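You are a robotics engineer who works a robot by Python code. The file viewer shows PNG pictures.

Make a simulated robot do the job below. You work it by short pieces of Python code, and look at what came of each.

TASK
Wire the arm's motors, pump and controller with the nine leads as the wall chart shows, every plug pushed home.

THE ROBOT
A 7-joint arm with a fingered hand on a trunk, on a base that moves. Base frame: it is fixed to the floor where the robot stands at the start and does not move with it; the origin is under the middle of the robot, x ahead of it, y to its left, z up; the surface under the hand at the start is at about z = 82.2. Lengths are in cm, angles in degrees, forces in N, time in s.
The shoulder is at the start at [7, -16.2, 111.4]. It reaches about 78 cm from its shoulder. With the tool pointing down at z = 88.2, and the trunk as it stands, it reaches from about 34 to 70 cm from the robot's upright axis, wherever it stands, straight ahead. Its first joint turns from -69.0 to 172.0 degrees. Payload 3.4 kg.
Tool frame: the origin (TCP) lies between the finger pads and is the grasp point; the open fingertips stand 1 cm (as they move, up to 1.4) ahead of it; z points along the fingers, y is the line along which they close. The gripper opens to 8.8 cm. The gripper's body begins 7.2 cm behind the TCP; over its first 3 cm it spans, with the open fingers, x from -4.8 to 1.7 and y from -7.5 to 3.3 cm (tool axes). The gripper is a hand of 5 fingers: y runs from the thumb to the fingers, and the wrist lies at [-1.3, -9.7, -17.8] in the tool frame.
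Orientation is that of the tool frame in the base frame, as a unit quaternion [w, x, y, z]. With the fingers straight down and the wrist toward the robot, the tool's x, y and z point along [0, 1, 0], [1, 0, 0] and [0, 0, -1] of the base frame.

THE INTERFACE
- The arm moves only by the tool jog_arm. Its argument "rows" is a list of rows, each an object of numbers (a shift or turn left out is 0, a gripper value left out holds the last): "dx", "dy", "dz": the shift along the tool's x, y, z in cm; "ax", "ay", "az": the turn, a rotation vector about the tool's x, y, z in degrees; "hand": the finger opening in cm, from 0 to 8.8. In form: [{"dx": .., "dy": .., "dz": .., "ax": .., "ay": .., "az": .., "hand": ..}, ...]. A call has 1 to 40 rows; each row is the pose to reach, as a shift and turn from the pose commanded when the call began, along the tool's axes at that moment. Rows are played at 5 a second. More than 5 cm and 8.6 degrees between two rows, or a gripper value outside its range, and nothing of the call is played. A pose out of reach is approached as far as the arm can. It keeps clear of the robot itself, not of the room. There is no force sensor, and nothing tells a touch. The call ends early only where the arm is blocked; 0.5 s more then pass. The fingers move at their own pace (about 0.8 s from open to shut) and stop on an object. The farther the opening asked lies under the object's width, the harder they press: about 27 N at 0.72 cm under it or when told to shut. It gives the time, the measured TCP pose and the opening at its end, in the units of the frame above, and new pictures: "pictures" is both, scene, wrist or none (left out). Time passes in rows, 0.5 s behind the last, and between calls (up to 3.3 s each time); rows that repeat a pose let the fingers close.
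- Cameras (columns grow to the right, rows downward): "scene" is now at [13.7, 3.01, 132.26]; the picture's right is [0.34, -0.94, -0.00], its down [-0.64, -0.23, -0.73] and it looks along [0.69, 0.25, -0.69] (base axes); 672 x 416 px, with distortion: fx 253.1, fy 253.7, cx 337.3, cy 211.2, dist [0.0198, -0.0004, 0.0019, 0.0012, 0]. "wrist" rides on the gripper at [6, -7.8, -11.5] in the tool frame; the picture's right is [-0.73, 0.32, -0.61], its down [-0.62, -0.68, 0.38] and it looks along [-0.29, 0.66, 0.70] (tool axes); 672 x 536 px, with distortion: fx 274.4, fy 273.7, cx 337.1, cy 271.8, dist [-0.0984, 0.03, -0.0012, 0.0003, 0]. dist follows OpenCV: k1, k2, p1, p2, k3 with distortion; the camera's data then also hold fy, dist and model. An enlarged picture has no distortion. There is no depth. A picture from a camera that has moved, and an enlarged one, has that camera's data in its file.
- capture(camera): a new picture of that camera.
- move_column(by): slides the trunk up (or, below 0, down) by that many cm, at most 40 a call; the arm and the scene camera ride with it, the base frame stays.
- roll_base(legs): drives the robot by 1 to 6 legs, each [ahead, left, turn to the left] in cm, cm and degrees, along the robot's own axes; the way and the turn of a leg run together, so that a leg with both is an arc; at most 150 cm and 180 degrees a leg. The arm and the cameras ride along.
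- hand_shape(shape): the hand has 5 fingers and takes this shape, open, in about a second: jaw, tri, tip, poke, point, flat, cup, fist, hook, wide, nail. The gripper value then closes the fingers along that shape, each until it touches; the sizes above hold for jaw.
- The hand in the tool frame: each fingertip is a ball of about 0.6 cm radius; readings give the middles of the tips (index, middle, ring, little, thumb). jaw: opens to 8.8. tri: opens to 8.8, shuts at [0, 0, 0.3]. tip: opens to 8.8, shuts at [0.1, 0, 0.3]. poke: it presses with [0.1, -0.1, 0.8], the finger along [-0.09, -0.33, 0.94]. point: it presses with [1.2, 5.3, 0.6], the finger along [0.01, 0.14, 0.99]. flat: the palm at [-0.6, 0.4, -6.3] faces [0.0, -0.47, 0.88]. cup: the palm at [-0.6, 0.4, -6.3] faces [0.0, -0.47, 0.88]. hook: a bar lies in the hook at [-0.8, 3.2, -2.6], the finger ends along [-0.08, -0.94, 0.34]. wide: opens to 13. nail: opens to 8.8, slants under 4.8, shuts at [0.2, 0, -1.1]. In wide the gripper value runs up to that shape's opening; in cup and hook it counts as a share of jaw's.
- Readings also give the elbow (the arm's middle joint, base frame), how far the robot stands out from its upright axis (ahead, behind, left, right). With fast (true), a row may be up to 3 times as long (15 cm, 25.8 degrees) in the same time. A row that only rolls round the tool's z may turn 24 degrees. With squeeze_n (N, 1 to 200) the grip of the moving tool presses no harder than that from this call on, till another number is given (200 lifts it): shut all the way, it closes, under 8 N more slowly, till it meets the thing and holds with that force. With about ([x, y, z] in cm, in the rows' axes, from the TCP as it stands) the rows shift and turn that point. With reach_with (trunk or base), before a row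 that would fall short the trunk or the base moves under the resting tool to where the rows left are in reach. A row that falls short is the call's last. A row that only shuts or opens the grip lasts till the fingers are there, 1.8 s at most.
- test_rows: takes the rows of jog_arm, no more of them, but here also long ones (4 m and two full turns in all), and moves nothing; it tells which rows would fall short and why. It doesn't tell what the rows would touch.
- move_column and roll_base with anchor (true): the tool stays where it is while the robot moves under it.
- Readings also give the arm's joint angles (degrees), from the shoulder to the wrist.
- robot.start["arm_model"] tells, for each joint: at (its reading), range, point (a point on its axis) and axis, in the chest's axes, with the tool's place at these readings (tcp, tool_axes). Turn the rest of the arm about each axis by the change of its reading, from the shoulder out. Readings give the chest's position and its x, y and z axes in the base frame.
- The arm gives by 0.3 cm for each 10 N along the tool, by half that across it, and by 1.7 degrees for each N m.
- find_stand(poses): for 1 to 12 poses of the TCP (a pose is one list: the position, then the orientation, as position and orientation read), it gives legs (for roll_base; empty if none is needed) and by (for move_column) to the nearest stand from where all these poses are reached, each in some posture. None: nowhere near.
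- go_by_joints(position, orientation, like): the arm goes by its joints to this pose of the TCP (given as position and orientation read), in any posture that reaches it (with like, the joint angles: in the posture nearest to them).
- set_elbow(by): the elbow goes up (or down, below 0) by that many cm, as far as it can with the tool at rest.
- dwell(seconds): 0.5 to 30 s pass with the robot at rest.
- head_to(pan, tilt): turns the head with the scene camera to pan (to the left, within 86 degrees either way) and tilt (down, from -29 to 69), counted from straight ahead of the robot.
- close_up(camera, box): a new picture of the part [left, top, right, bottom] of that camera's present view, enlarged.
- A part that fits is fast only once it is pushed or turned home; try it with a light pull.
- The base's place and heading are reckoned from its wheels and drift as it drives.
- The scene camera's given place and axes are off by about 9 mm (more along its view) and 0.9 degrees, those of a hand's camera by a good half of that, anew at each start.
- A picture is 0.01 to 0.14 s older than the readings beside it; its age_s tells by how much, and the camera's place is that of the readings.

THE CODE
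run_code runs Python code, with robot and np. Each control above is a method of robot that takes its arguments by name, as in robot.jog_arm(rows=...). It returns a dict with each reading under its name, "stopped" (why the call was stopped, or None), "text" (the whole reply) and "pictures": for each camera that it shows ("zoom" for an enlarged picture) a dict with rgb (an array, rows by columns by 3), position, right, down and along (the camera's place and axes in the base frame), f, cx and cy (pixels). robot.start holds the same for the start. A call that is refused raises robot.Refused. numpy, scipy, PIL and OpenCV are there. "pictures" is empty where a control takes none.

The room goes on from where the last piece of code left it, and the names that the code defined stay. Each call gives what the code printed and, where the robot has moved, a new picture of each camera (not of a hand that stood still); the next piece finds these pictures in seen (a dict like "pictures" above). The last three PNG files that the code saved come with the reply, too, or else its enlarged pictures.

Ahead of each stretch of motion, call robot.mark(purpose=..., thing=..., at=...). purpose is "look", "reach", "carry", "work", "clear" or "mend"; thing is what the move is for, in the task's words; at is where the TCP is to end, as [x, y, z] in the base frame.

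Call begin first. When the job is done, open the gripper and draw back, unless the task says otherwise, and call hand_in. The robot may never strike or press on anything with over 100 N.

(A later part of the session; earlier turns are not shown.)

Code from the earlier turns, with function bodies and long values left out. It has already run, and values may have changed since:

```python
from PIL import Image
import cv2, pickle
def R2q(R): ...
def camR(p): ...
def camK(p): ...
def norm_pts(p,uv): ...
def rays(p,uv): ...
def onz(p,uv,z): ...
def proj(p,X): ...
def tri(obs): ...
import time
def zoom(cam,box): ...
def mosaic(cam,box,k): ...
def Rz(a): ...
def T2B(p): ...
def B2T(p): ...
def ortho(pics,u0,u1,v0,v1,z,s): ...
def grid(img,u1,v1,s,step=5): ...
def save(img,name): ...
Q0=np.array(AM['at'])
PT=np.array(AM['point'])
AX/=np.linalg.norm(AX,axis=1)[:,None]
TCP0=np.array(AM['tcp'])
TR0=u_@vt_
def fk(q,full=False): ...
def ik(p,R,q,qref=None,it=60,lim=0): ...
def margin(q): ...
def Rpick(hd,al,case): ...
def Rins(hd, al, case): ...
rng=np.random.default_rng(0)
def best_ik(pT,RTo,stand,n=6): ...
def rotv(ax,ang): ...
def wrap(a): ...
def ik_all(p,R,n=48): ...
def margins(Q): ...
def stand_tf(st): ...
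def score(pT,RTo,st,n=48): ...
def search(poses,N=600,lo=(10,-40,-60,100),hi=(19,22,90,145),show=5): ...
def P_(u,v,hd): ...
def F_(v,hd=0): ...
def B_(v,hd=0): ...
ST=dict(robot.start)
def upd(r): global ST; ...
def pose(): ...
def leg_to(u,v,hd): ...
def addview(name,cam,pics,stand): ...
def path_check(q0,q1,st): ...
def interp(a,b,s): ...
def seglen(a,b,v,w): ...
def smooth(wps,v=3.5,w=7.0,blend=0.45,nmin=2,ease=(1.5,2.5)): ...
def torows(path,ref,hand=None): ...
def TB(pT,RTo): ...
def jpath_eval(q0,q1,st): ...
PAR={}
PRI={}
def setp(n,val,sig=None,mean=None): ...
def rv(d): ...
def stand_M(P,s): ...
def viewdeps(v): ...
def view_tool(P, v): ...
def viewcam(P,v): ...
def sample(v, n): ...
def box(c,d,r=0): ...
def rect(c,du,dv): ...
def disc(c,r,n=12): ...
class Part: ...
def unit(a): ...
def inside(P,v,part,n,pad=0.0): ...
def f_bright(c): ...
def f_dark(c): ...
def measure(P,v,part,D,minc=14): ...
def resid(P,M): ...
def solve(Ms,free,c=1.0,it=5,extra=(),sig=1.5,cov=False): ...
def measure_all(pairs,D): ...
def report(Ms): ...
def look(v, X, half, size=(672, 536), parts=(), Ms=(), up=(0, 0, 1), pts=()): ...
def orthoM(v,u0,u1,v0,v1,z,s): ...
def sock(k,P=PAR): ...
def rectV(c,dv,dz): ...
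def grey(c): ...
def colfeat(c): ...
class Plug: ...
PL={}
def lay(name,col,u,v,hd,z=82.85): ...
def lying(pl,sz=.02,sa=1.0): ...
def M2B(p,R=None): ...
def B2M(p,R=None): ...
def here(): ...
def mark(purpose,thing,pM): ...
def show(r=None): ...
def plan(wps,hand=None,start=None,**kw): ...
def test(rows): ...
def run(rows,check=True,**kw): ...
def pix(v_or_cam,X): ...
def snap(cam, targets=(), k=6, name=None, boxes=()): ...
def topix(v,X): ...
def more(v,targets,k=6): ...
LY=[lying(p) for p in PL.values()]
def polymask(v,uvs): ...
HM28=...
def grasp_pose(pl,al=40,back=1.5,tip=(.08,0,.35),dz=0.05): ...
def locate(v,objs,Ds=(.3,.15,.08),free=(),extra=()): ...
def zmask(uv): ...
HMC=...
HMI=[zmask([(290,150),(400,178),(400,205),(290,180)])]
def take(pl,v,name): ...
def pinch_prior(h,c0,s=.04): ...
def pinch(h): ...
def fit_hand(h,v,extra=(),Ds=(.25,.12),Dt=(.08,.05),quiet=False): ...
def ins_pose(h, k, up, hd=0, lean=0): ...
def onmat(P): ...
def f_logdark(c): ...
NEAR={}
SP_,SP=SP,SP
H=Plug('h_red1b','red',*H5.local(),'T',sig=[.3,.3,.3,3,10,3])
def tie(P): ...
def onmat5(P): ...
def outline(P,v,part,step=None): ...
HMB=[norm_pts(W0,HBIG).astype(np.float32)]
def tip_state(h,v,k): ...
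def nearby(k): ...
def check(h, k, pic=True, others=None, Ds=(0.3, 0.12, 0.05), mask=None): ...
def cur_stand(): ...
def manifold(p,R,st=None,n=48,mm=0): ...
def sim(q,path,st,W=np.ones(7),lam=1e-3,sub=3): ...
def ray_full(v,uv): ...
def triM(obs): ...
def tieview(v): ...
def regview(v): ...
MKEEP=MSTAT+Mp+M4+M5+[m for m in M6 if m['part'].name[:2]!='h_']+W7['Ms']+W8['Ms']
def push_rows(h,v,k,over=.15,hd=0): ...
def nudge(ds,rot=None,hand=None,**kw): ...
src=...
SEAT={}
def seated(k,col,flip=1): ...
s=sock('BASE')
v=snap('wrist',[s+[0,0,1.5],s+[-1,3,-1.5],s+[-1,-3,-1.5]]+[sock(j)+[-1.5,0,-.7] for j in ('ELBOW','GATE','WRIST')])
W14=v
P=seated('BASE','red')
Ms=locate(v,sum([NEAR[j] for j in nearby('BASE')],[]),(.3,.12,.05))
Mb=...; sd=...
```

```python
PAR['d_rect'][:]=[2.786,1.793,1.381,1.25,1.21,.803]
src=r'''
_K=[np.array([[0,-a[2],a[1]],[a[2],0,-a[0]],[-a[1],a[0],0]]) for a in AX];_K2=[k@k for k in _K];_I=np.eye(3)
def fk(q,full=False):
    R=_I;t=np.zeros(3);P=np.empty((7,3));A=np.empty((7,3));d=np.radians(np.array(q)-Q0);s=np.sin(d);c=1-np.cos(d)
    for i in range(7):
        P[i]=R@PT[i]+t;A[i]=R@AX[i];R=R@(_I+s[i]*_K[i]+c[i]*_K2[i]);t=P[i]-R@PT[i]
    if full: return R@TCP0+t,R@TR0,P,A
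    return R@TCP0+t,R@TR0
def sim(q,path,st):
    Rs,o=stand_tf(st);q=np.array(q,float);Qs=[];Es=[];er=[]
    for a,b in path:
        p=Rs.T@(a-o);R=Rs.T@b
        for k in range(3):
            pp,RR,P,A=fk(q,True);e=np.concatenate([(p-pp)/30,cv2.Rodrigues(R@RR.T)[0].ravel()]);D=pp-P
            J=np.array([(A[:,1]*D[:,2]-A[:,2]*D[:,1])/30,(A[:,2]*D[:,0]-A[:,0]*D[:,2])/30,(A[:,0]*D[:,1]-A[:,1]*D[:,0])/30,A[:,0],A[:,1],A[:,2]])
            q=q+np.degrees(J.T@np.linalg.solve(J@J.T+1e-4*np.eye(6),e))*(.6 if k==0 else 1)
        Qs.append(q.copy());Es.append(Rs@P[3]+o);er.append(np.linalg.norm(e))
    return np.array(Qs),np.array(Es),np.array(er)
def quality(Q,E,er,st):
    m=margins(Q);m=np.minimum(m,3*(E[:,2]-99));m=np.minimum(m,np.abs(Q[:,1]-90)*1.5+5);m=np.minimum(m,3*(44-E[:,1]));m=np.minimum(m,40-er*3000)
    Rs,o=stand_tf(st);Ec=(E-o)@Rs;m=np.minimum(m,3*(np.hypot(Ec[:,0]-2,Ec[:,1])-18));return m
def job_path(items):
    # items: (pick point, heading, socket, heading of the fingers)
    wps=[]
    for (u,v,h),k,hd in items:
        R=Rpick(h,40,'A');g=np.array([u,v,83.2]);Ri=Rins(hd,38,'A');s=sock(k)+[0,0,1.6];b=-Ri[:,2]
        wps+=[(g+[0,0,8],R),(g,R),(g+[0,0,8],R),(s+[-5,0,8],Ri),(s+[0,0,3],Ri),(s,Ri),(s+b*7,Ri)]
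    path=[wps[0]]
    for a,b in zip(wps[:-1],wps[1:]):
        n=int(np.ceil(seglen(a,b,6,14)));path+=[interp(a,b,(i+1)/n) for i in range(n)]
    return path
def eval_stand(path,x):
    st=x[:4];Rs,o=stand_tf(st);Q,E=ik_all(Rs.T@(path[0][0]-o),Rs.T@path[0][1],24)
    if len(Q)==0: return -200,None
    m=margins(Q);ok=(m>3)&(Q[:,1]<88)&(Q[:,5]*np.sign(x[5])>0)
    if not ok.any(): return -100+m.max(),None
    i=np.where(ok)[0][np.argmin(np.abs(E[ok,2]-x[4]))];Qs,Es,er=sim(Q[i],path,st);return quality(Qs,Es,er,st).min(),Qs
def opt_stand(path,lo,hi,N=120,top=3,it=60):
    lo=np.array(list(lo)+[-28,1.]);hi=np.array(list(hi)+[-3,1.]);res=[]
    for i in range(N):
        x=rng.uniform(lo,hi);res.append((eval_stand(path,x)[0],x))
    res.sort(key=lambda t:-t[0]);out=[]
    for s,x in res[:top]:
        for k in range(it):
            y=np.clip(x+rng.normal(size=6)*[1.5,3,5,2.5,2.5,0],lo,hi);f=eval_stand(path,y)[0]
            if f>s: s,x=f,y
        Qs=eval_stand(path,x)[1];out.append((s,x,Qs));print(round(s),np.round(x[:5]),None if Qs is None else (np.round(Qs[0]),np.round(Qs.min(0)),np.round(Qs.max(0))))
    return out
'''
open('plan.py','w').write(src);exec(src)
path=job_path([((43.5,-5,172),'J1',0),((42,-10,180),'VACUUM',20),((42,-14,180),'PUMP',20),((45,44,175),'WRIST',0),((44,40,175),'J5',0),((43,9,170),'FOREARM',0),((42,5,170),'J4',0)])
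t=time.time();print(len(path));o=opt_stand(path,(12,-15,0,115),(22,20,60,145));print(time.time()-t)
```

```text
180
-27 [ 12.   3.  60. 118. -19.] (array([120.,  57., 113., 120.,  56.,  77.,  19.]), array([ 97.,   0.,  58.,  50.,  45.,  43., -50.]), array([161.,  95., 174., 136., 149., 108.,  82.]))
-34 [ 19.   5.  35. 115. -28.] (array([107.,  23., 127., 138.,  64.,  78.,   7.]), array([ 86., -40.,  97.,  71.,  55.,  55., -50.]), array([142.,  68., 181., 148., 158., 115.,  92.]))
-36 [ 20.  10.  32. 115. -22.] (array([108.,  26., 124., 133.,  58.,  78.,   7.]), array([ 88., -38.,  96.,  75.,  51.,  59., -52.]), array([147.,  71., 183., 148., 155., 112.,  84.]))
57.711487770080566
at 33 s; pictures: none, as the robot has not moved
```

```python
def show_sim(path,x,every=3):
    s,Qs=eval_stand(path,np.array(x,float));print(x,round(s))
    if Qs is not None:
        _,Es,er=sim(Qs[0],path,x[:4]);m=quality(Qs,Es,er,x[:4])
        for i in range(0,len(path),every): print('  ',np.round(path[i][0]),np.round(Qs[i]),np.round(Es[i]),round(m[i]))
p1=job_path([((43.5,-5,172),'J1',0)])
o=opt_stand(p1,(12,-15,0,115),(22,20,60,145),N=200)
show_sim(p1,np.round(o[0][1]).tolist(),2)
p2=job_path([((45,44,175),'WRIST',0),((44,40,175),'J5',0)])
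o=opt_stand(p2,(12,-15,0,115),(22,22,70,145),N=200)
```

```text
21 [ 14.   4.  30. 128.  -7.] (array([-34.,  74.,  -8., 111., -57.,  53., 130.]), array([ -34.,   32.,  -39.,   47., -134.,   24.,   83.]), array([ 46.,  76.,  -8., 113., -57.,  59., 144.]))
18 [ 13.  -1.  34. 126. -12.] (array([-30.,  63.,   2., 116., -71.,  61., 147.]), array([ -30.,   30.,  -36.,   45., -139.,   25.,   91.]), array([ 49.,  66.,   2., 117., -70.,  63., 154.]))
13 [ 13.  -8.  60. 127. -27.] (array([-52.,  35.,  32., 119., -80.,  67., 149.]), array([ -53.,   32.,  -24.,   55., -147.,   17.,  117.]), array([ 26.,  65.,  35., 120., -79.,  67., 156.]))
[14.0, 4.0, 30.0, 128.0, -7.0, 1.0] -37
   [44. -5. 91.] [  1.  84. -51. 112. -43.  42. 119.] [ 45. -32. 123.] 13
   [44. -5. 83.] [  1.  71. -53.  96. -48.  46. 114.] [ 44. -30. 116.] 33
   [44. -5. 91.] [  0.  84. -51. 112. -43.  42. 119.] [ 45. -32. 123.] 13
   [54. -1. 94.] [ 14.  81. -46. 114. -69.  40. 137.] [ 46. -31. 122.] 18
   [64.  4. 96.] [ 27.  72. -44. 110. -96.  44. 147.] [ 48. -28. 119.] 25
   [74.  8. 98.] [  36.   60.  -44.  100. -118.   43.  143.] [ 51. -23. 116.] 29
   [ 85.  12. 101.] [  44.   48.  -46.   82. -133.   32.  131.] [ 54. -17. 113.] 26
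   [90. 12. 96.] [  52.   39.  -56.   55. -105.   20.  101.] [ 55. -12. 114.] 2
   [87. 12. 95.] [  49.   44.  -59.   65. -123.   18.  123.] [ 54. -14. 113.] -37
5 [ 21.   8.  48. 135. -25.] (array([  14.,    2.,  -16.,   78., -126.,   69.,  164.]), array([ -60.,   -1.,  -17.,   43., -159.,   -9.,   25.]), array([ 18.,  45.,  51., 128., -70.,  72., 166.]))
6 [ 18.  -0.  66. 135. -28.] (array([  21.,    5.,    2.,   69., -127.,   69.,  161.]), array([ -58.,    4.,    1.,   40., -158.,   -3.,   31.]), array([ 27.,  39.,  65., 126., -76.,  74., 165.]))
-36 [ 21.  14.   3. 118. -15.] (array([  93.,  -16., -124.,   83.,  -10.,   22.,  146.]), array([  76.,  -18., -183.,   51.,  -64.,  -50.,   35.]), array([129.,  63., -96., 133.,  -9.,  36., 146.]))
at 33 s; pictures: none, as the robot has not moved
```

```python
src=r'''
def sim(q,path,st):
    Rs,o=stand_tf(st);q=np.array(q,float);Qs=[];Es=[];er=[]
    for a,b in path:
        p=Rs.T@(a-o);R=Rs.T@b
        for k in range(7):
            pp,RR,P,A=fk(q,True);e=np.concatenate([(p-pp)/30,cv2.Rodrigues(R@RR.T)[0].ravel()]);D=pp-P
            if k>1 and e@e<4e-6: break
            J=np.array([(A[:,1]*D[:,2]-A[:,2]*D[:,1])/30,(A[:,2]*D[:,0]-A[:,0]*D[:,2])/30,(A[:,0]*D[:,1]-A[:,1]*D[:,0])/30,A[:,0],A[:,1],A[:,2]])
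            q=q+np.degrees(J.T@np.linalg.solve(J@J.T+1e-4*np.eye(6),e))*(.5 if k==0 else 1)
        Qs.append(q.copy());Es.append(Rs@P[3]+o);er.append(np.linalg.norm(e))
    return np.array(Qs),np.array(Es),np.array(er)
def quality(Q,E,er,st):
    m=margins(Q);m=np.minimum(m,3*(E[:,2]-99));m=np.minimum(m,3*(44-E[:,1]));m=np.minimum(m,50-er*3000)
    m=np.minimum(m,60-np.r_[0,np.abs(np.diff(Q,axis=0)).max(1)])
    Rs,o=stand_tf(st);Ec=(E-o)@Rs;m=np.minimum(m,3*(np.hypot(Ec[:,0]-2,Ec[:,1])-18));return m
def best_start(path,st,n=24,allo=False):
    Rs,o=stand_tf(st);Q,E=ik_all(Rs.T@(path[0][0]-o),Rs.T@path[0][1],n);res=[]
    if len(Q):
        m=margins(Q)
        for i in np.where((m>5)&(Q[:,5]>0)&(Q[:,2]<60)&(E[:,2]+st[3]>102))[0]:
            Qs,Es,er=sim(Q[i],path,st);res.append((quality(Qs,Es,er,st).min(),Qs,Es))
    res.sort(key=lambda t:-t[0])
    return res if allo else (res[0] if res else (-99,None,None))
'''
open('plan.py','a').write(src);exec(src)
JOBS={'r2':((43.5,-5,172),'J1',0),'w1':((42,-10,180),'VACUUM',20),'w2':((42,-14,180),'PUMP',20),'b1':((45,44,175),'WRIST',0),'b2':((44,40,175),'J5',0),'g1':((42,5,170),'FOREARM',0),'g2':((43,9,170),'J4',0),'o1':((48,15,-156),'SHOULDER',0),'o2':((47,19,-153),'J2',0),'p1':((50,-20,-110),'FLANGE',0),'p2':((47,-20,-110),'J6',0)}
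JP={k:job_path([j]) for k,j in JOBS.items()}
t=time.time();print(list(JP))
for st in [(14,6,40,124),(14,6,40,130),(14,6,25,126),(18,6,25,130),(18,6,40,133),(18,14,40,132),(18,0,40,132),(18,12,10,128),(18,12,55,132),(20,12,25,133)]:
    print(st,[round(best_start(p,st)[0]) for p in JP.values()])
print(time.time()-t)
```

```text
['r2', 'w1', 'w2', 'b1', 'b2', 'g1', 'g2', 'o1', 'o2', 'p1', 'p2']
(14, 6, 40, 124) [5, 8, 22, -65, -121, 9, 18, -6, 9, -22, -20]
(14, 6, 40, 130) [10, 5, -124, 2, -56, 7, 18, -33, 11, -99, -99]
(14, 6, 25, 126) [21, 14, -10167, 0, -5, 12, 19, -62, 11, -99, -99]
(18, 6, 25, 130) [23, 6, -128, -117, -2, 11, 12, -31, 15, -99, -99]
(18, 6, 40, 133) [12, 3, -99, 3, -61, 9, 19, -27, -8, -2, -43]
(18, 14, 40, 132) [-99, -99, -99, 6, -79, -2768, 16, -1, 16, -99, -99]
(18, 0, 40, 132) [15, 0, -2, -178, 1, 15, 9, -49, -4, -6, -41]
(18, 12, 10, 128) [13, 9, -474, 1, 0, 21, 24, 15, 10, -99, -99]
(18, 12, 55, 132) [-99, -9, 14, 10, -109, -6796, 6, -3, 1, -99, -99]
(20, 12, 25, 133) [26, 6, 11, 5, 2, -44, 27, -46, 18, -99, -204]
7.506004095077515
at 33 s; pictures: none, as the robot has not moved
```

```python
def show_job(path,st,every=2,rank=0):
    r=best_start(path,st,allo=True);print(st,[round(a[0]) for a in r])
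    if r:
        s,Qs,Es=r[rank];m=quality(Qs,Es,sim(Qs[0],path,st)[2],st)
        for i in range(0,len(path),every): print('  ',np.round(path[i][0]),np.round(Qs[i]),np.round(Es[i]),round(m[i]))
show_job(JP['r2'],(14,6,40,128));show_job(JP['b1'],(14,6,40,128));show_job(JP['o1'],(14,6,40,128));show_job(JP['w1'],(14,6,40,128))
```

```text
(14, 6, 40, 128) [9, -26, -106]
   [44. -5. 91.] [-54.  49.  27. 110. -70.  72. 131.] [ 34. -30. 115.] 9
   [44. -5. 83.] [-42.  46.  12.  95. -73.  71. 121.] [ 35. -27. 110.] 10
   [44. -5. 91.] [-55.  50.  27. 110. -69.  72. 131.] [ 35. -30. 115.] 9
   [54. -1. 94.] [-46.  58.  29. 115. -80.  62. 136.] [ 40. -28. 116.] 19
   [64.  4. 96.] [-31.  68.  18. 113. -94.  49. 139.] [ 46. -26. 117.] 31
   [74.  8. 98.] [  -1.   68.   -6.  105. -113.   42.  139.] [ 50. -22. 116.] 33
   [ 85.  12. 101.] [  20.   56.  -17.   89. -130.   35.  124.] [ 52. -15. 112.] 34
   [90. 12. 96.] [  31.   50.  -26.   65. -110.   26.   98.] [ 54. -11. 111.] 37
   [87. 12. 95.] [  25.   52.  -25.   74. -121.   24.  111.] [ 53. -13. 111.] 36
(14, 6, 40, 128) [-56, -63, -64]
   [45. 44. 91.] [  75.   17. -118.   69.  -18.   23.  143.] [ 56.  12. 119.] 29
   [45. 44. 83.] [  61.   10. -111.   47.  -19.   32.  131.] [ 52.  13. 112.] 32
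   [45. 44. 91.] [  75.   17. -118.   69.  -19.   24.  143.] [ 56.  12. 119.] 29
   [50. 34. 92.] [  94.   28. -140.   97.  -28.    1.  144.] [ 60.   6. 128.] 7
   [56. 24. 93.] [ 109.   31. -164.  115.  -31.  -22.  136.] [ 60.   4. 134.] -17
   [61. 14. 94.] [ 116.   36. -183.  125.  -36.  -44.  120.] [ 60.  -1. 136.] -36
   [66.  4. 95.] [ 116.   47. -198.  124.  -49.  -62.  108.] [ 60.  -7. 135.] -51
   [71. -1. 93.] [ 108.   54. -196.  109.  -56.  -66.  108.] [ 59. -10. 131.] -49
   [74. -1. 87.] [  91.   53. -183.   94.  -56.  -64.  113.] [ 60.  -9. 125.] -36
   [68. -1. 92.] [ 104.   56. -193.  113.  -55.  -70.  102.] [ 59. -11. 129.] -46
(14, 6, 40, 128) [-29, -31, -47, -109]
   [48. 15. 91.] [ 39.  56. -67.  94. -63.  69. 137.] [ 55. -12. 114.] 12
   [48. 15. 83.] [ 34.  47. -68.  77. -64.  68. 125.] [ 54.  -9. 110.] 13
   [48. 15. 91.] [ 39.  56. -67.  94. -63.  69. 137.] [ 55. -12. 114.] 12
   [54.  8. 92.] [ 34.  78. -64. 112. -75.  49. 133.] [ 53. -21. 121.] 32
   [60.  1. 94.] [ 26.  96. -69. 120. -89.  18. 130.] [ 50. -25. 129.] 24
   [66. -6. 95.] [  87.  110. -130.  116. -147.    2.  162.] [ 42. -30. 127.] 10
   [ 71. -10.  93.] [ 115.  116. -152.  101. -155.   -7.  156.] [ 40. -30. 121.] -5
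   [ 74. -10.  87.] [ 138.  115. -176.   85. -156.  -14.  154.] [ 43. -27. 117.] -29
   [ 68. -10.  92.] [ 115.  121. -153.  105. -156.   -6.  151.] [ 38. -31. 119.] -6
(14, 6, 40, 128) [4, -32, -54]
   [ 42. -10.  91.] [ 14.  97. -87. 107. -14.  45.  78.] [ 50. -26. 129.] 36
   [ 42. -10.  83.] [ 12.  83. -89.  91. -12.  46.  73.] [ 50. -24. 122.] 35
   [ 42. -10.  91.] [ 14.  97. -87. 107. -15.  45.  78.] [ 50. -26. 129.] 36
   [47. -0. 92.] [ 17.  95. -73. 119. -36.  27.  98.] [ 50. -25. 128.] 25
   [53.  9. 93.] [ 21.  84. -60. 123. -90.  24. 145.] [ 52. -23. 123.] 21
   [58. 19. 94.] [  29.   67.  -56.  119. -124.   36.  163.] [ 54. -18. 117.] 9
   [64. 29. 94.] [  36.   50.  -56.  108. -143.   41.  160.] [ 55. -10. 112.] 12
   [69. 38. 95.] [  43.   34.  -58.   87. -158.   34.  151.] [ 54.  -1. 109.] 6
   [74. 38. 90.] [  48.   30.  -67.   66. -148.   17.  144.] [ 55.   2. 110.] 16
   [71. 37. 89.] [  41.   31.  -59.   73. -155.   21.  145.] [ 53.  -0. 108.] 9
at 33 s; pictures: none, as the robot has not moved
```

```python
t,R=here()
wps=[(t+[-3.5,0,2.2],R),(t+[-8,0,6],R)]
mark('clear','red lead, plug in BASE',wps[-1][0]+[0,0,12])
run(plan(wps,v=2.5))
upd(robot.move_column(by=12));show()
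```

```text
t 34.8 M [65.767  8.4   93.34 ] w 3.09 q [-32.2, 118.7, -19.6, 139.0, -32.9, -51.0, 71.9] chest z 116.42 tips [0.06, 2.12, 0.32] [0.03, -2.18, 0.2]
t 36.8 M [ 65.752   8.384 105.31 ] w 3.09 q [-32.7, 119.0, -19.3, 139.0, -33.0, -51.3, 72.2] chest z 128.45 tips [0.06, 2.12, 0.32] [0.03, -2.18, 0.2]
at 37 s; pictures: scene, wrist
```

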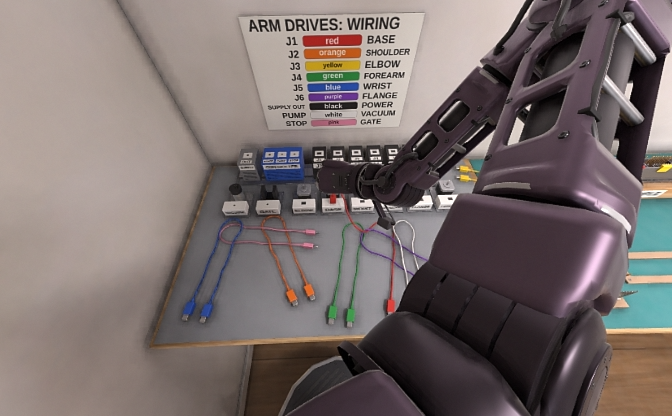

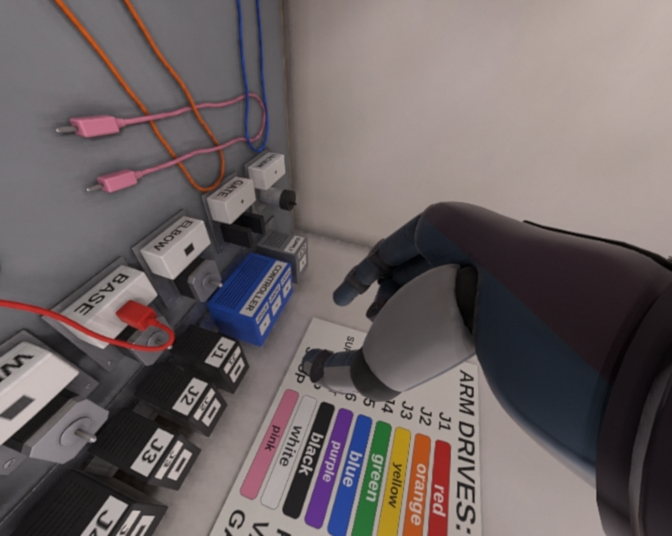

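```python
v=snap('wrist',[sock(k)+[-2,0,-.5] for k in ('J1','J2','J3','J4','STOP','POWER','OUT')]+[sock(k)+[-.5,0,-1] for k in ('ELBOW','GATE','VACUUM','BASE','WRIST')]);v['mask']=[polymask(v,HM28)];v['hide']=[SEAT['BASE'].body];W15=v
M15=locate(v,sum([NEAR[j] for j in ('J1','J2','J3','J4','STOP','PUMP','POWER','OUT','ELBOW','GATE','VACUUM','BASE','WRIST')],[]),(.3,.12,.05));v['hide']=[]
s=snap('scene',[sock('VACUUM'),sock('ELBOW'),sock('PUMP'),[44,-4,83],[44,8,83],[55,-5,83],[65,-5,83],[64,15,83]],k=5)
Ms=locate(s,sum([SP[j] for j in ('STOP','PUMP','POWER','OUT','ELBOW','GATE','VACUUM')],[])+[PL[n].body for n in('green1','green2','orange1','orange2','pink1','pink2')],(.5,.2,.1))
MKEEP+=M15+Ms+W14['Ms'] if 'Ms' in W14 else M15+Ms
glob=[n for n in PAR if not n.startswith(('p_h_','p_in','d_','fil'))]
sd,_,_=solve(MKEEP,glob,c=1.5,it=3,extra=LY,cov=True);report(M15+Ms)
for n in PAR:
    if n[:2] in('he','ro','zt','st','sl','fb','pl','la','fl','ho'): print(n,PAR[n],sd[n])
save(grid(orthoM(s,36,80,-25,25,83.4,16),80,25,16),'b.png')
save(look(v,sock('J1')+[-2,0,0],12,(1000,700),Ms=M15),'a.png')
```

```text
w15_ n 999 med 0.14 in 1.00 vn [-0.084 -0.034 -0.028 -0.012  0.003 -0.061]
s16_ n 999 med 0.11 in 1.00 vn [ 0.035  0.019  0.016 -0.     0.022  0.007]
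w15_ n 999 med 0.10 in 1.00 vn [-0.058 -0.019 -0.016 -0.005  0.019 -0.041]
s16_ n 999 med 0.11 in 1.00 vn [ 0.02   0.024  0.014 -0.006  0.015  0.001]
he_wrist [-0.122  0.178  0.749  0.264  0.423  0.037] [0.031 0.05  0.044 0.046 0.05  0.05 ]
he_scene [ 0.737 -0.488  0.893 -0.528 -0.327 -0.185] [0.071 0.071 0.052 0.091 0.085 0.084]
st0 [-0.256  0.596  0.2  ] [0.063 0.091 0.107]
st1 [-0.478  0.546  0.784] [0.031 0.083 0.047]
rows [85.632 89.797 91.23 ] [0.034 0.016 0.041]
slot [0.963 1.36 ] [0.01 0.01]
hole [0.26] [0.005]
hole_big [0.359] [0.01]
fbox [ 3.374  6.76   2.899  0.132 -0.014 -0.046] [0.015 0.011 0.013 0.024 0.005 0.007]
plateR [ 2.431  2.817 -0.028] [0.014 0.013 0.006]
plateJ [ 2.447  2.816 -0.028] [0.013 0.01  0.005]
label [ 1.432  3.418 -2.999 -0.001] [0.009 0.01  0.013 0.009]
flabel [ 3.816  2.018 -4.079 -1.534] [0.007 0.005 0.016 0.012]
ztab [82.21] [0.029]
slotin [0.901 1.304 0.005] [0.005 0.005 0.004]
at 37 s; pictures: b.png, a.png
```

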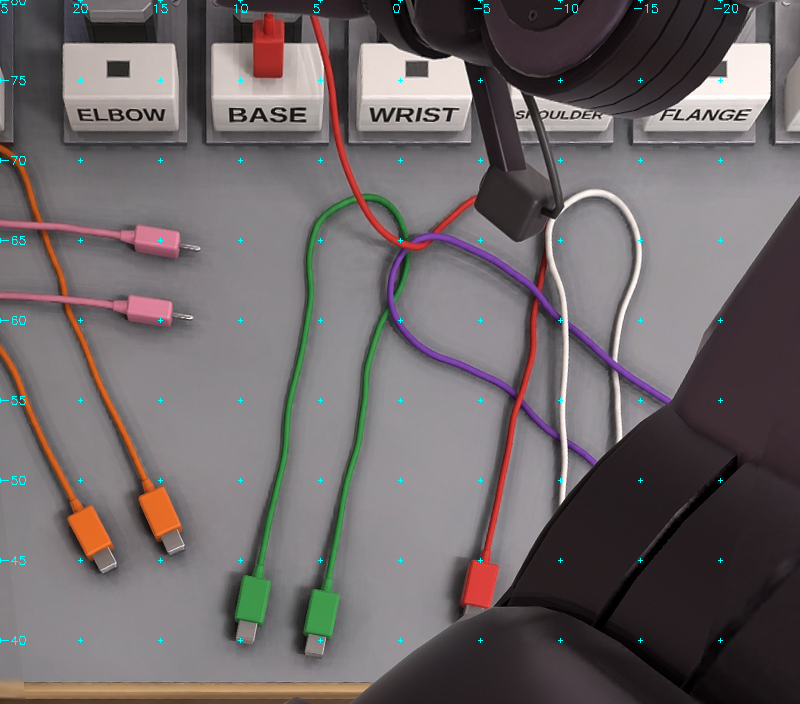

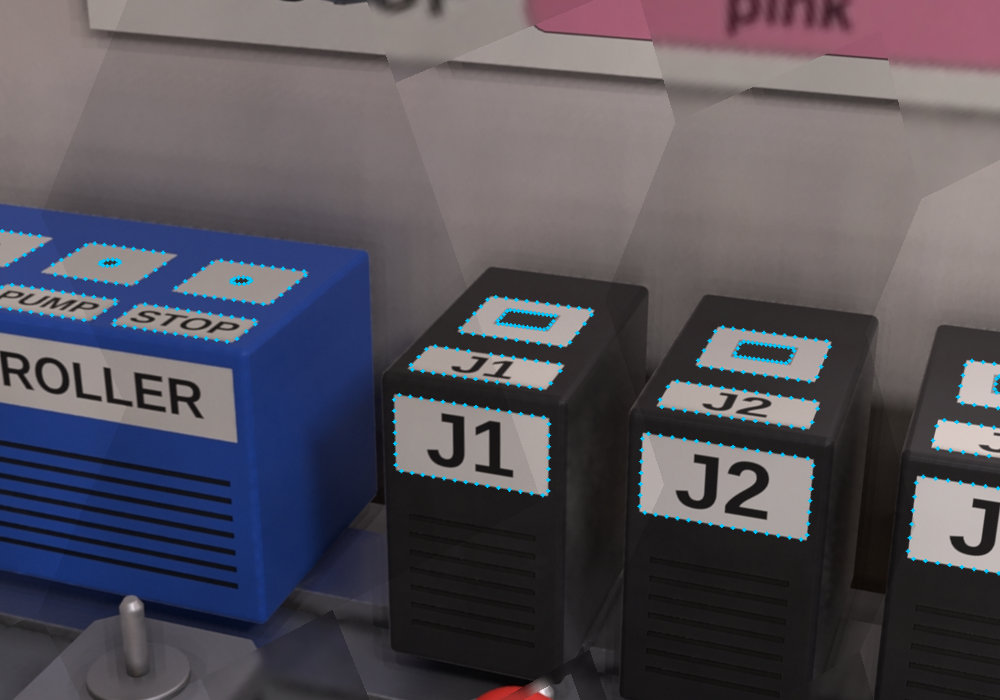

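```python
src=r'''
def refit_lying(name,views,u=None,v=None,hd=None,Ds=(.5,.25,.12),tilt=2.):
    old=PL[name];p,R=old.local()
    k=int(old.name.split('#')[1])+1 if '#' in old.name else 1
    h=old.heading() if hd is None else hd
    n=Plug('%s#%d'%(name,k),old.col,[p[0] if u is None else u,p[1] if v is None else v,PAR['ztab'][0]+PAR[old.dn][2]/2+.01],Rz(np.radians(h)));PL[name]=n
    for D in Ds:
        Ms=measure_all([(w,n.body) for w in views],D);sd,_,_=solve(Ms,[n.pn],c=2,it=4,extra=[lying(n,.03,tilt)],cov=True)
    r=np.concatenate([resid(PAR,M) for M in Ms]) if Ms else np.array([99.]);p,R=n.local()
    print(name,'at',p,'heading %.1f'%n.heading(),'pitch %.1f roll %.1f'%(np.degrees(R[2,0]),np.degrees(R[2,1])),'n',len(r),'med %.2f'%np.median(abs(r)),'in %.2f'%(abs(r)<1.5).mean());return Ms
def nominal_hand(col,al=40):
    a=np.radians(al-3);x=np.array([np.cos(a),0,np.sin(a)]);y=np.array([0,-1.,0]);return Plug('h_nom',col,np.array([.05,-.1,.38])+1.55*x,np.array([x,y,np.cross(x,y)]).T,'T')
def carry_wps(g,Rg,hv,x):
    # x: lift, via along, via sideways, via up, share of the turn, extra yaw, back-off of the last via, its height
    a=(g+[0,0,x[0]],Rg);b=(hv[0]+[-x[6],0,x[7]],hv[1]);m=interp(a,b,x[1]);d=b[0]-a[0];n=unit(np.array([-d[1],d[0],0]))
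    return [a,(m[0]+n*x[2]+[0,0,x[3]],rv([0,0,x[5]])@interp(a,b,x[4])[1]),b,hv]
XLO=np.array([5,.3,-10,0,.15,-25,0,2.]);XHI=np.array([10,.7,10,8,.95,25,5,5.]);X0=np.array([7,.5,0,2,.55,0,3,3.])
def coarse(wps,v=6,w=14):
    return smooth(wps,v=v,w=w,ease=(.01,.01))
def carry_eval(q,g,Rg,hv,x,st):
    wps=carry_wps(g,Rg,hv,x);R=hv[1];ins=hv[0]-[0,0,4]
    path=[(g,Rg)]+coarse([(g,Rg)]+wps)+[(ins,R),(ins,rv([5,0,0])@R),(ins-R[:,2]*6,R)]
    Q,E,er=sim(q,path,st);m=quality(Q,E,er,st);m[-4:-1]=np.minimum(m[-4:-1],np.abs(Q[-4:-1,1]-90)+10)
    return min(m.min(),30)-np.sum(((x-X0)/(XHI-XLO))**2)*6,m.min(),Q
def opt_carry(q,g,Rg,hv,st,it=50):
    x=X0.copy();s,m,Q=carry_eval(q,g,Rg,hv,x,st)
    for k in range(it):
        y=np.clip(x+rng.normal(size=8)*(XHI-XLO)*(.3 if k<it/2 else .12),XLO,XHI);r=carry_eval(q,g,Rg,hv,y,st)
        if r[0]>s: (s,m,Q),x=r,y
    return s,m,x,Q
def pick_postures(g,Rg,hv,st=None,up=8,it=25,n=30):
    st=st or cur_stand();Rs,o=stand_tf(st);Q,E=ik_all(Rs.T@(g+[0,0,up]-o),Rs.T@Rg,n);res=[]
    if len(Q)==0: return res
    for i in np.where((margins(Q)>6)&(Q[:,5]>0)&(Q[:,2]<60)&(E[:,2]+st[3]>102))[0]:
        Qd,Ed,er=sim(Q[i],[(g+[0,0,up/2],Rg),(g,Rg)],st);s,m,x,Qs=opt_carry(Qd[-1],g,Rg,hv,st,it);res.append((min(s,quality(Qd,Ed,er,st).min()),m,Q[i],x,Qs))
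    res.sort(key=lambda t:-t[0]);return res
HP=np.array([[0,0,1],[0,3,0],[0,-3,0],[8.3,-8,-11.5],[6,-10.3,-11.5],[6,-7.8,-9],[-4.8,3,-4],[2,4,-6],[3.2,-9.7,-17.8],[-5.8,-9.7,-17.8]])
def jpath(q1,st=None,q0=None,verbose=False):
    Rs,o=stand_tf(st or cur_stand());q0=np.array(ST['joint angles'] if q0 is None else q0,float);X=[];T=[]
    for s in np.linspace(0,1,21):
        p,R_=fk(q0+(q1-q0)*s);X.append((HP@R_.T+p)@Rs.T+o);T.append(Rs@p+o)
    X=np.array(X);T=np.array(T);a,b=T[0],T[-1];n=unit(b-a);dev=np.linalg.norm(np.cross(T-a,n),axis=1).max()
    if verbose:
        for t,x in zip(T[::2],X[::2]): print('   ',t.round(0),'lowest',x[x[:,2].argmin()].round(0))
    return 'zmin %.0f umax %.0f vmax %.0f dev %.0f dq %.0f'%(X[...,2].min(),X[...,0].max(),X[...,1].max(),dev,np.abs(q1-q0).max())
def by_joints(p,R,like):
    a,b=M2B(p,R);r=upd(robot.go_by_joints(position=[float(x) for x in a],orientation=R2q(b),like=[float(x) for x in like]));show();return r
'''
open('plan.py','a').write(src);exec(src)
Mr=refit_lying('red2',[s],42.0,-4.85,172)
g,Rg=grasp_pose(PL['red2']);hv=ins_pose(nominal_hand('red'),'J1',2.0)
t=time.time();res=pick_postures(g,Rg,hv)
for r in res: print(round(r[0]),round(r[1]),r[2].round(),r[3].round(1),r[4][-3].round(),jpath(r[2]))
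print(time.time()-t)
```

```text
red2 at [42.153 -4.764 82.896] heading 166.7 pitch 0.3 roll 4.9 n 86 med 0.77 in 0.84
12 17 [-15.  97. -59. 109.   5.  37.  73.] [ 8.7  0.4 -1.1  4.5  0.8  6.7  0.2  2.1] [ 54.  56. -82.  58.  28.   2. -10.] zmin 89 umax 67 vmax 12 dev 7 dq 88
6 9 [-58.  51.  27. 109. -66.  66. 130.] [ 8.2  0.5 -3.2  0.2  0.2 13.4  2.3  2.4] [  29.   44.  -22.   58. -105.   23.   84.] zmin 90 umax 67 vmax 15 dev 9 dq 117
-2 3 [  65.   98. -131.  109.  -15.   38.   90.] [  5.9   0.6 -10.    2.7   0.9  18.    3.2   3.6] [ 52.  56. -80.  58.  -1.   2.  18.] zmin 90 umax 67 vmax 12 dev 10 dq 111
-139 -12 [-53. 103. -30. 109.  23.  39.  56.] [  8.9   0.5  -2.3   0.    0.6 -22.7   0.4   2.7] [ 57.  56. -88.  58.  60.   3. -39.] zmin 88 umax 67 vmax 12 dev 7 dq 91
4.700578212738037
at 37 s; pictures: none, as the robot has not moved
```

```python
s_=open('plan.py').read().replace("np.abs(Q[-4:-1,1]-90)+10)","np.minimum(np.abs(Q[-4:-1,1]-90)+10,np.abs(Q[-4:-1,5])+5))");open('plan.py','w').write(s_);exec(s_)
t=time.time();res=pick_postures(g,Rg,hv,n=72,it=60)
for r in res: print(round(r[0]),round(r[1]),r[2].round(),r[3].round(1),r[4][-3].round(),jpath(r[2]))
print(time.time()-t)
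```

```text
11 13 [-57.  49.  28. 109. -68.  68. 131.] [ 6.   0.5  5.5  0.1  0.7 17.   2.8  3.2] [  28.   42.  -18.   58. -107.   25.   83.] zmin 90 umax 67 vmax 15 dev 9 dq 120
10 12 [-59.  52.  27. 109. -65.  64. 129.] [ 5.1  0.5  1.4  1.   0.8 19.8  3.7  3. ] [  29.   43.  -20.   58. -106.   24.   83.] zmin 90 umax 67 vmax 15 dev 9 dq 116
9 10 [-54.  45.  29. 109. -71.  73. 133.] [ 7.   0.5 -1.1  2.7  0.4  9.6  2.8  2.8] [  29.   43.  -20.   58. -106.   24.   83.] zmin 90 umax 67 vmax 16 dev 9 dq 124
8 8 [  43.   96. -111.  109.   -9.   37.   84.] [6.6 0.5 0.5 2.7 0.6 3.2 2.8 2.7] [  55.   56.  -86.   58. -128.   -3.  149.] zmin 90 umax 67 vmax 12 dev 9 dq 92
5 8 [  5.  96. -77. 109.  -0.  37.  77.] [ 8.3  0.4 -4.1  3.3  0.7  3.9  2.   2.1] [ 56.  56. -86.  58.  52.   3. -32.] zmin 89 umax 67 vmax 12 dev 8 dq 88
2 5 [-42. 100. -37. 109.  16.  38.  63.] [  5.6   0.6   4.6   0.8   0.8 -14.9   2.    2.6] [ 53.  56. -81.  58.  15.   2.   2.] zmin 89 umax 67 vmax 12 dev 7 dq 89
1 7 [-25.  97. -50. 109.   8.  37.  70.] [  5.    0.4 -10.    0.9   0.8  18.3   0.3   3.6] [ 50.  56. -75.  58. -40.   2.  55.] zmin 89 umax 67 vmax 12 dev 7 dq 88
-5 -4 [  69.   98. -134.  109.  -17.   38.   91.] [ 6.3  0.5  0.8  3.3  0.5 21.9  3.   2.7] [  53.   56.  -82.   58. -155.   -2.  173.] zmin 90 umax 67 vmax 12 dev 10 dq 115
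-48 -47 [-60. 107. -27. 109.  31.  41.  50.] [  8.3   0.5   0.3   3.    0.7 -15.7   2.    3.1] [ 53.  56. -82.  58.  21.   2.  -3.] zmin 88 umax 67 vmax 12 dev 7 dq 93
-139 -40 [-53. 103. -30. 109.  23.  39.  56.] [ 9.7  0.3 10.   0.5  0.7 25.   1.8  3.2] [ 35.  50. -41.  58.  85. -15. -92.] zmin 88 umax 67 vmax 12 dev 7 dq 91
28.249836921691895
at 37 s; pictures: none, as the robot has not moved
```

```python
best=res[0]
mark('reach','red lead, second plug',g+[0,0,7])
print(jpath(best[2],verbose=True))
by_joints(g+[0,0,7],Rg,best[2])
```

```text
[ 66.   8. 105.] lowest [ 67.   8. 105.]
    [ 63.  10. 103.] lowest [ 64.  11. 102.]
    [ 61.  12. 101.] lowest [ 61.  12. 100.]
    [59. 12. 99.] lowest [59. 13. 99.]
    [57. 12. 98.] lowest [57.  9. 97.]
    [55. 11. 97.] lowest [55.  8. 96.]
    [53.  9. 96.] lowest [53.  6. 95.]
    [52.  6. 94.] lowest [51.  7. 93.]
    [50.  3. 93.] lowest [49.  3. 92.]
    [47. -1. 92.] lowest [47. -1. 91.]
    [44. -5. 91.] lowest [43. -5. 90.]
zmin 90 umax 67 vmax 15 dev 9 dq 120
t 39.6 M [43.932 -5.244 90.08 ] w 3.09 q [-56.6, 50.1, 25.6, 107.7, -66.5, 66.4, 128.8] chest z 128.27 tips [0.06, 2.12, 0.32] [0.03, -2.18, 0.2]
at 40 s; pictures: scene, wrist
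```

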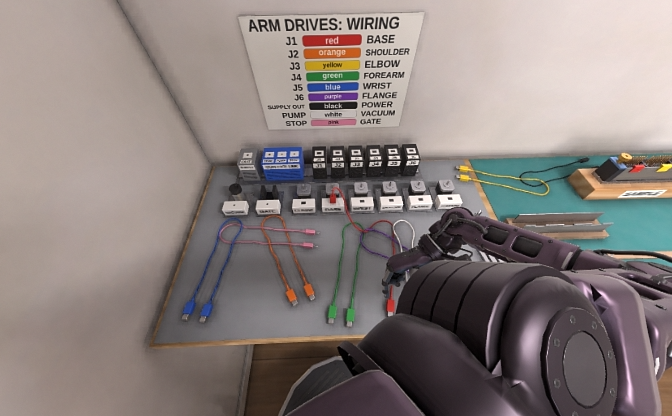

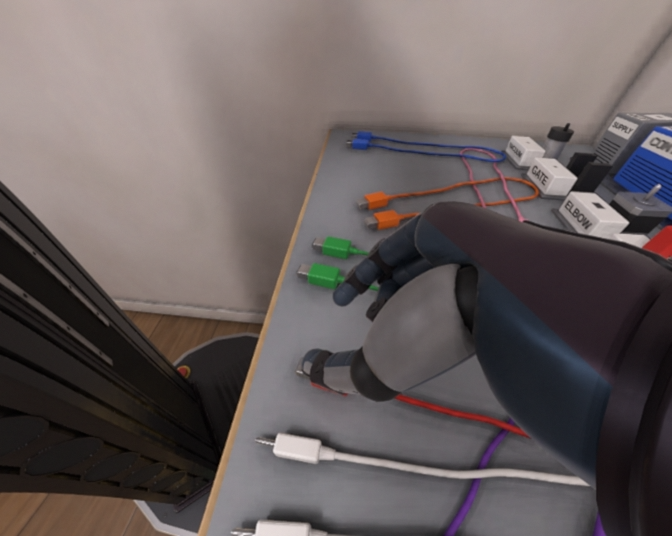

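```python
sb=snap('scene',[[90,-38,83],[85,-58,83],[90,-80,83],sock('J5'),sock('FLANGE'),sock('PUMP'),[43,-4,83]],k=6,name='Sblack')
Ms=locate(sb,sum([SP[j] for j in ('STOP','PUMP','POWER','J4','J5','J6','SHOULDER','FLANGE','FOREARM')],[]),(.5,.2,.1))
save(grid(orthoM(sb,70,100,-95,-30,82.9,16),100,-30,16),'a.png')
Image.fromarray(sb['pics'][3]['rgb']).save('b.png')
mark('reach','red lead, second plug',g+[.2,-.6,2.0])
run(plan([(g+[.2,-.6,2.0],Rg)],v=2))
```

```text
Sblack n 795 med 0.09 in 0.99 vn [ 0.014  0.006 -0.044 -0.009 -0.02   0.021]
t 41.7 M [43.844 -5.573 85.21 ] w 3.09 q [-48.1, 48.8, 15.6, 97.5, -68.0, 66.1, 122.3] chest z 128.27 tips [0.06, 2.12, 0.32] [0.03, -2.18, 0.2]
at 42 s; pictures: scene, wrist, a.png, b.png
```

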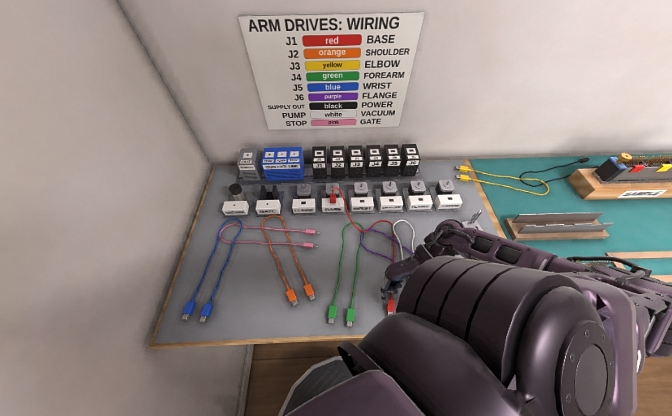

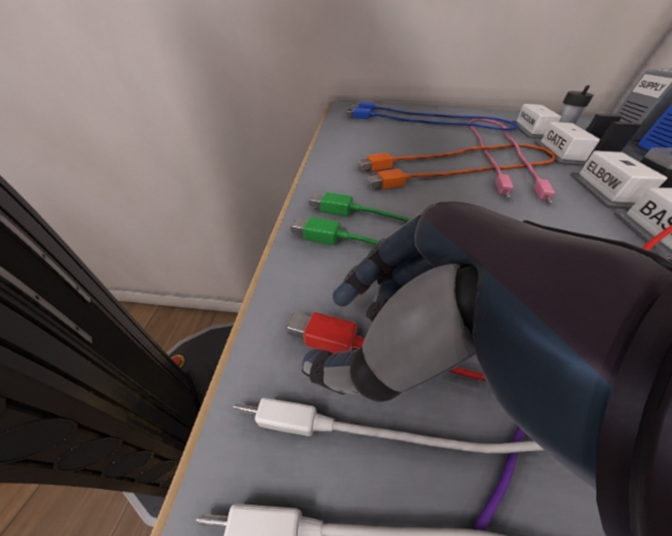

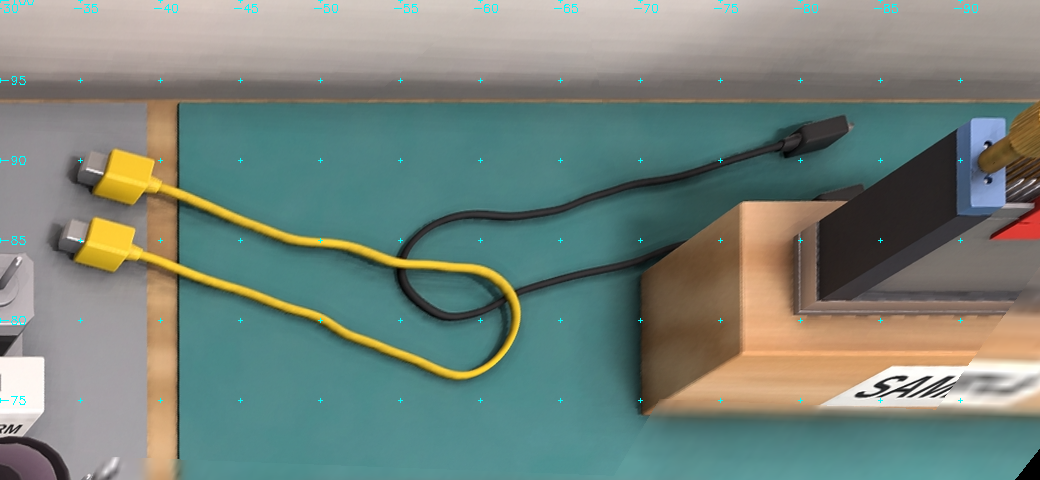

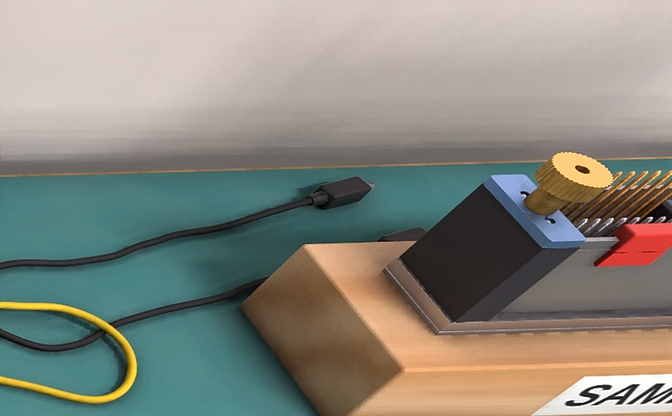

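```python
src=r'''
def aim(name,**kw):
    p=PL[name].local()[0];t,R=here()
    v=snap('wrist',[p-PL[name].local()[1][:,0]*.8]);v['mask']=[polymask(v,HM28)]
    Ms=refit_lying(name,[v],**kw);pl=PL[name]
    save(look(v,pl.local()[0]-pl.local()[1][:,0]*.8,4,(600,480),Ms=Ms,parts=[pl.tip]),'a.png');return v
def grab(name,v,close=.8,**kw):
    g,Rg=grasp_pose(PL[name],**kw);s=view_tool(PAR,v)
    rows=plan([(g+[0,0,max(.8,(s[0][2]-g[2])*.45)],Rg),(g,Rg)],start=s,v=1.2,blend=.5)
    rows.append(dict(rows[-1]));rows.append(dict(rows[-1],hand=close));run(rows);return g,Rg
def held(name,pic=True):
    t,R=here();v=snap('wrist',[t+R@np.array([.8,0,1.1])]);v['mask']=HMC+HMI+HMB
    h=take(PL[name],v,'h_'+name);p,Rp=h.local();PAR[h.pn][1]=-.1;PRI[h.pn][0][1]=-.1
    def cen(P): p,R=h.local(P);return np.array([((p-R[:,0]*1.6)[1]+.09)/.05])
    Mh=fit_hand(h,v,extra=[(cen,[h.pn])],Ds=(.35,.2,.1),Dt=())
    if pic: save(look(v,t+R@np.array([.8,0,1.1]),3,(600,480),Ms=Mh,parts=[h.tip]),'a.png')
    return h,v
'''
s_=open('hand.py').read().replace("Ms=measure_all([(v,h.body)],D);solve(Ms,[h.pn],c=2,it=4,extra=extra)","Ms=measure_all([(v,h.body)],D);sd,_,_=solve(Ms,[h.pn],c=3,it=4,extra=extra,cov=True)");open('hand.py','w').write(s_+src);exec(s_+src)
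v=aim('red2')
```

```text
red2 at [42.159 -4.609 82.935] heading 167.8 pitch -0.2 roll 0.4 n 62 med 0.12 in 0.98
at 42 s; pictures: a.png
```

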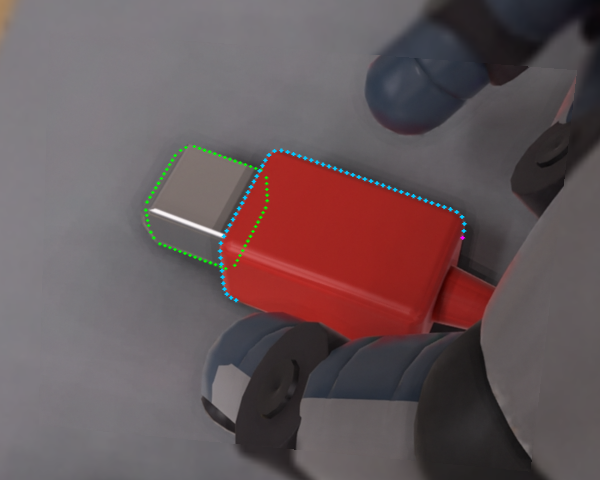

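```python
def grasp_pose(pl,al=40,back=1.6,tip=(.08,-.1,.42),dz=0.05):
    p,R=pl.local();h=pl.heading();Rt=Rpick(h,al,'A');c=p-R[:,0]*back+[0,0,dz]
    return c-Rt@np.array(tip),Rt
mark('reach','red lead, second plug',grasp_pose(PL['red2'])[0])
g,Rg=grab('red2',v);print(g)
```

```text
t 44.1 M [44.15  -5.111 83.42 ] w 1.5 q [-42.8, 47.5, 11.5, 93.5, -69.8, 67.0, 121.0] chest z 128.26 tips [0.13, 1.18, 0.24] [0.03, -1.31, 0.1]
[44.068 -4.92  83.26 ]
at 44 s; pictures: scene, wrist
```

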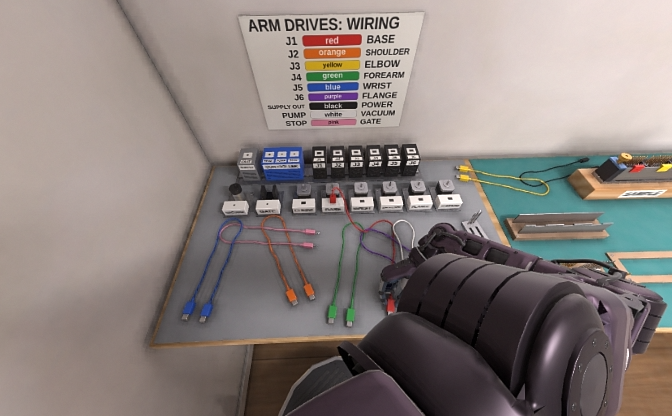

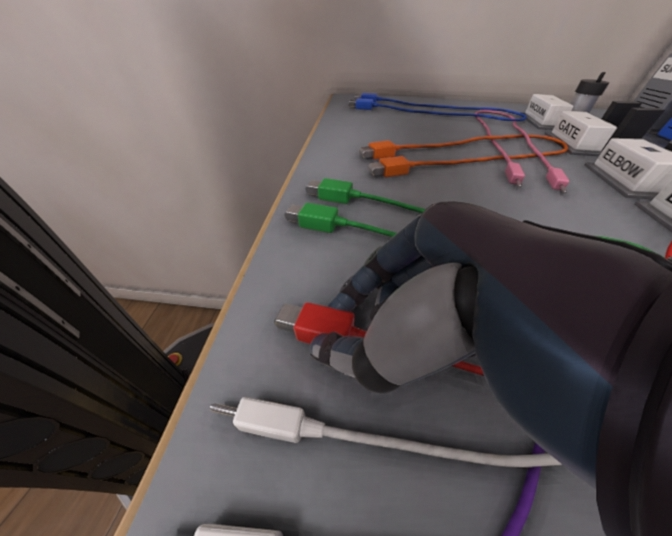

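```python
src=r'''
def plan_carry(h,k,hd=0,up=2.0,it=150,turn=-3):
    hv=ins_pose(h,k,up,hd,lean=turn);t,R=here()
    s,m,x,Q=opt_carry(np.array(ST['joint angles']),t,R,hv,cur_stand(),it)
    rows=plan(carry_wps(t,R,hv,x),v=3.2,w=7);print('margin',round(m),x.round(1),'end',Q[-3].round(),len(rows),test(rows));return rows,hv
'''
exec(src);open('plan.py','a').write(src)
H,v=held('red2')
print(np.degrees(ins_pose(H,'J1',2,0,-3)[1][2,2]),np.degrees(ins_pose(H,'J1',2,0,0)[1][2,2]))
rows,hv=plan_carry(H,'J1')
```

```text
in hand: pinch [ 0.094 -0.172  0.47 ] tip [ 2.233 -0.25   2.352] axis [ 0.751 -0.028  0.66 ] alpha 41.3 wide [-0.027 -1.    -0.011] sd [0.011 0.015 0.023 0.853 0.615 0.62 ]
w19_ n 56 med 0.12 in 1.00 vn [0. 0. 0. 0. 0. 0.]
-35.52081587443403 -37.824732412643534
margin 14 [ 5.3  0.5  4.2  0.5  0.5 16.4  1.9  3.4] end [  29.   43.  -18.   58. -105.   26.   84.] 20 every row is in reach
at 44 s; pictures: scene, wrist, a.png
```

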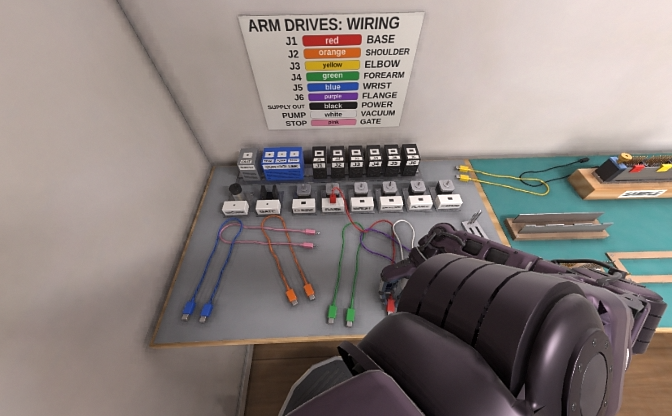

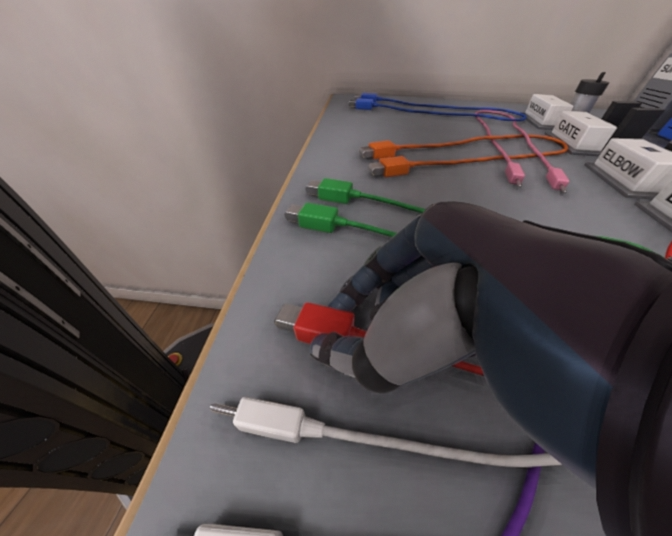

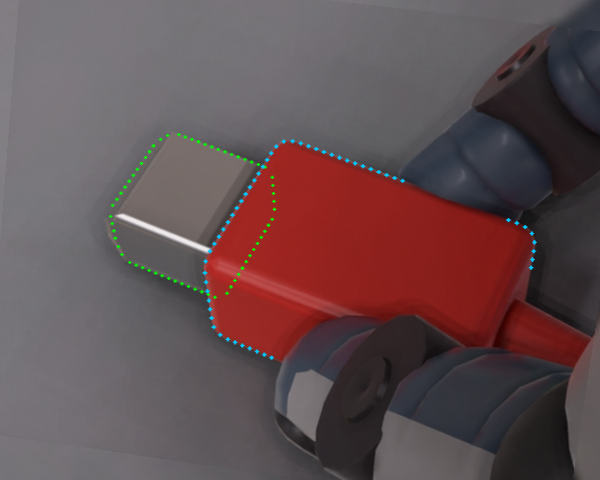

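```python
mark('carry','red lead, plug for J1',hv[0])
run(rows,check=False)
```

```text
t 49.5 M [89.246 12.81  96.19 ] w 1.4 q [27.6, 44.9, -15.0, 66.6, -114.7, 31.4, 95.3] chest z 128.24 tips [0.13, 1.18, 0.24] [-0.03, -1.32, 0.25]
at 49 s; pictures: scene, wrist
```

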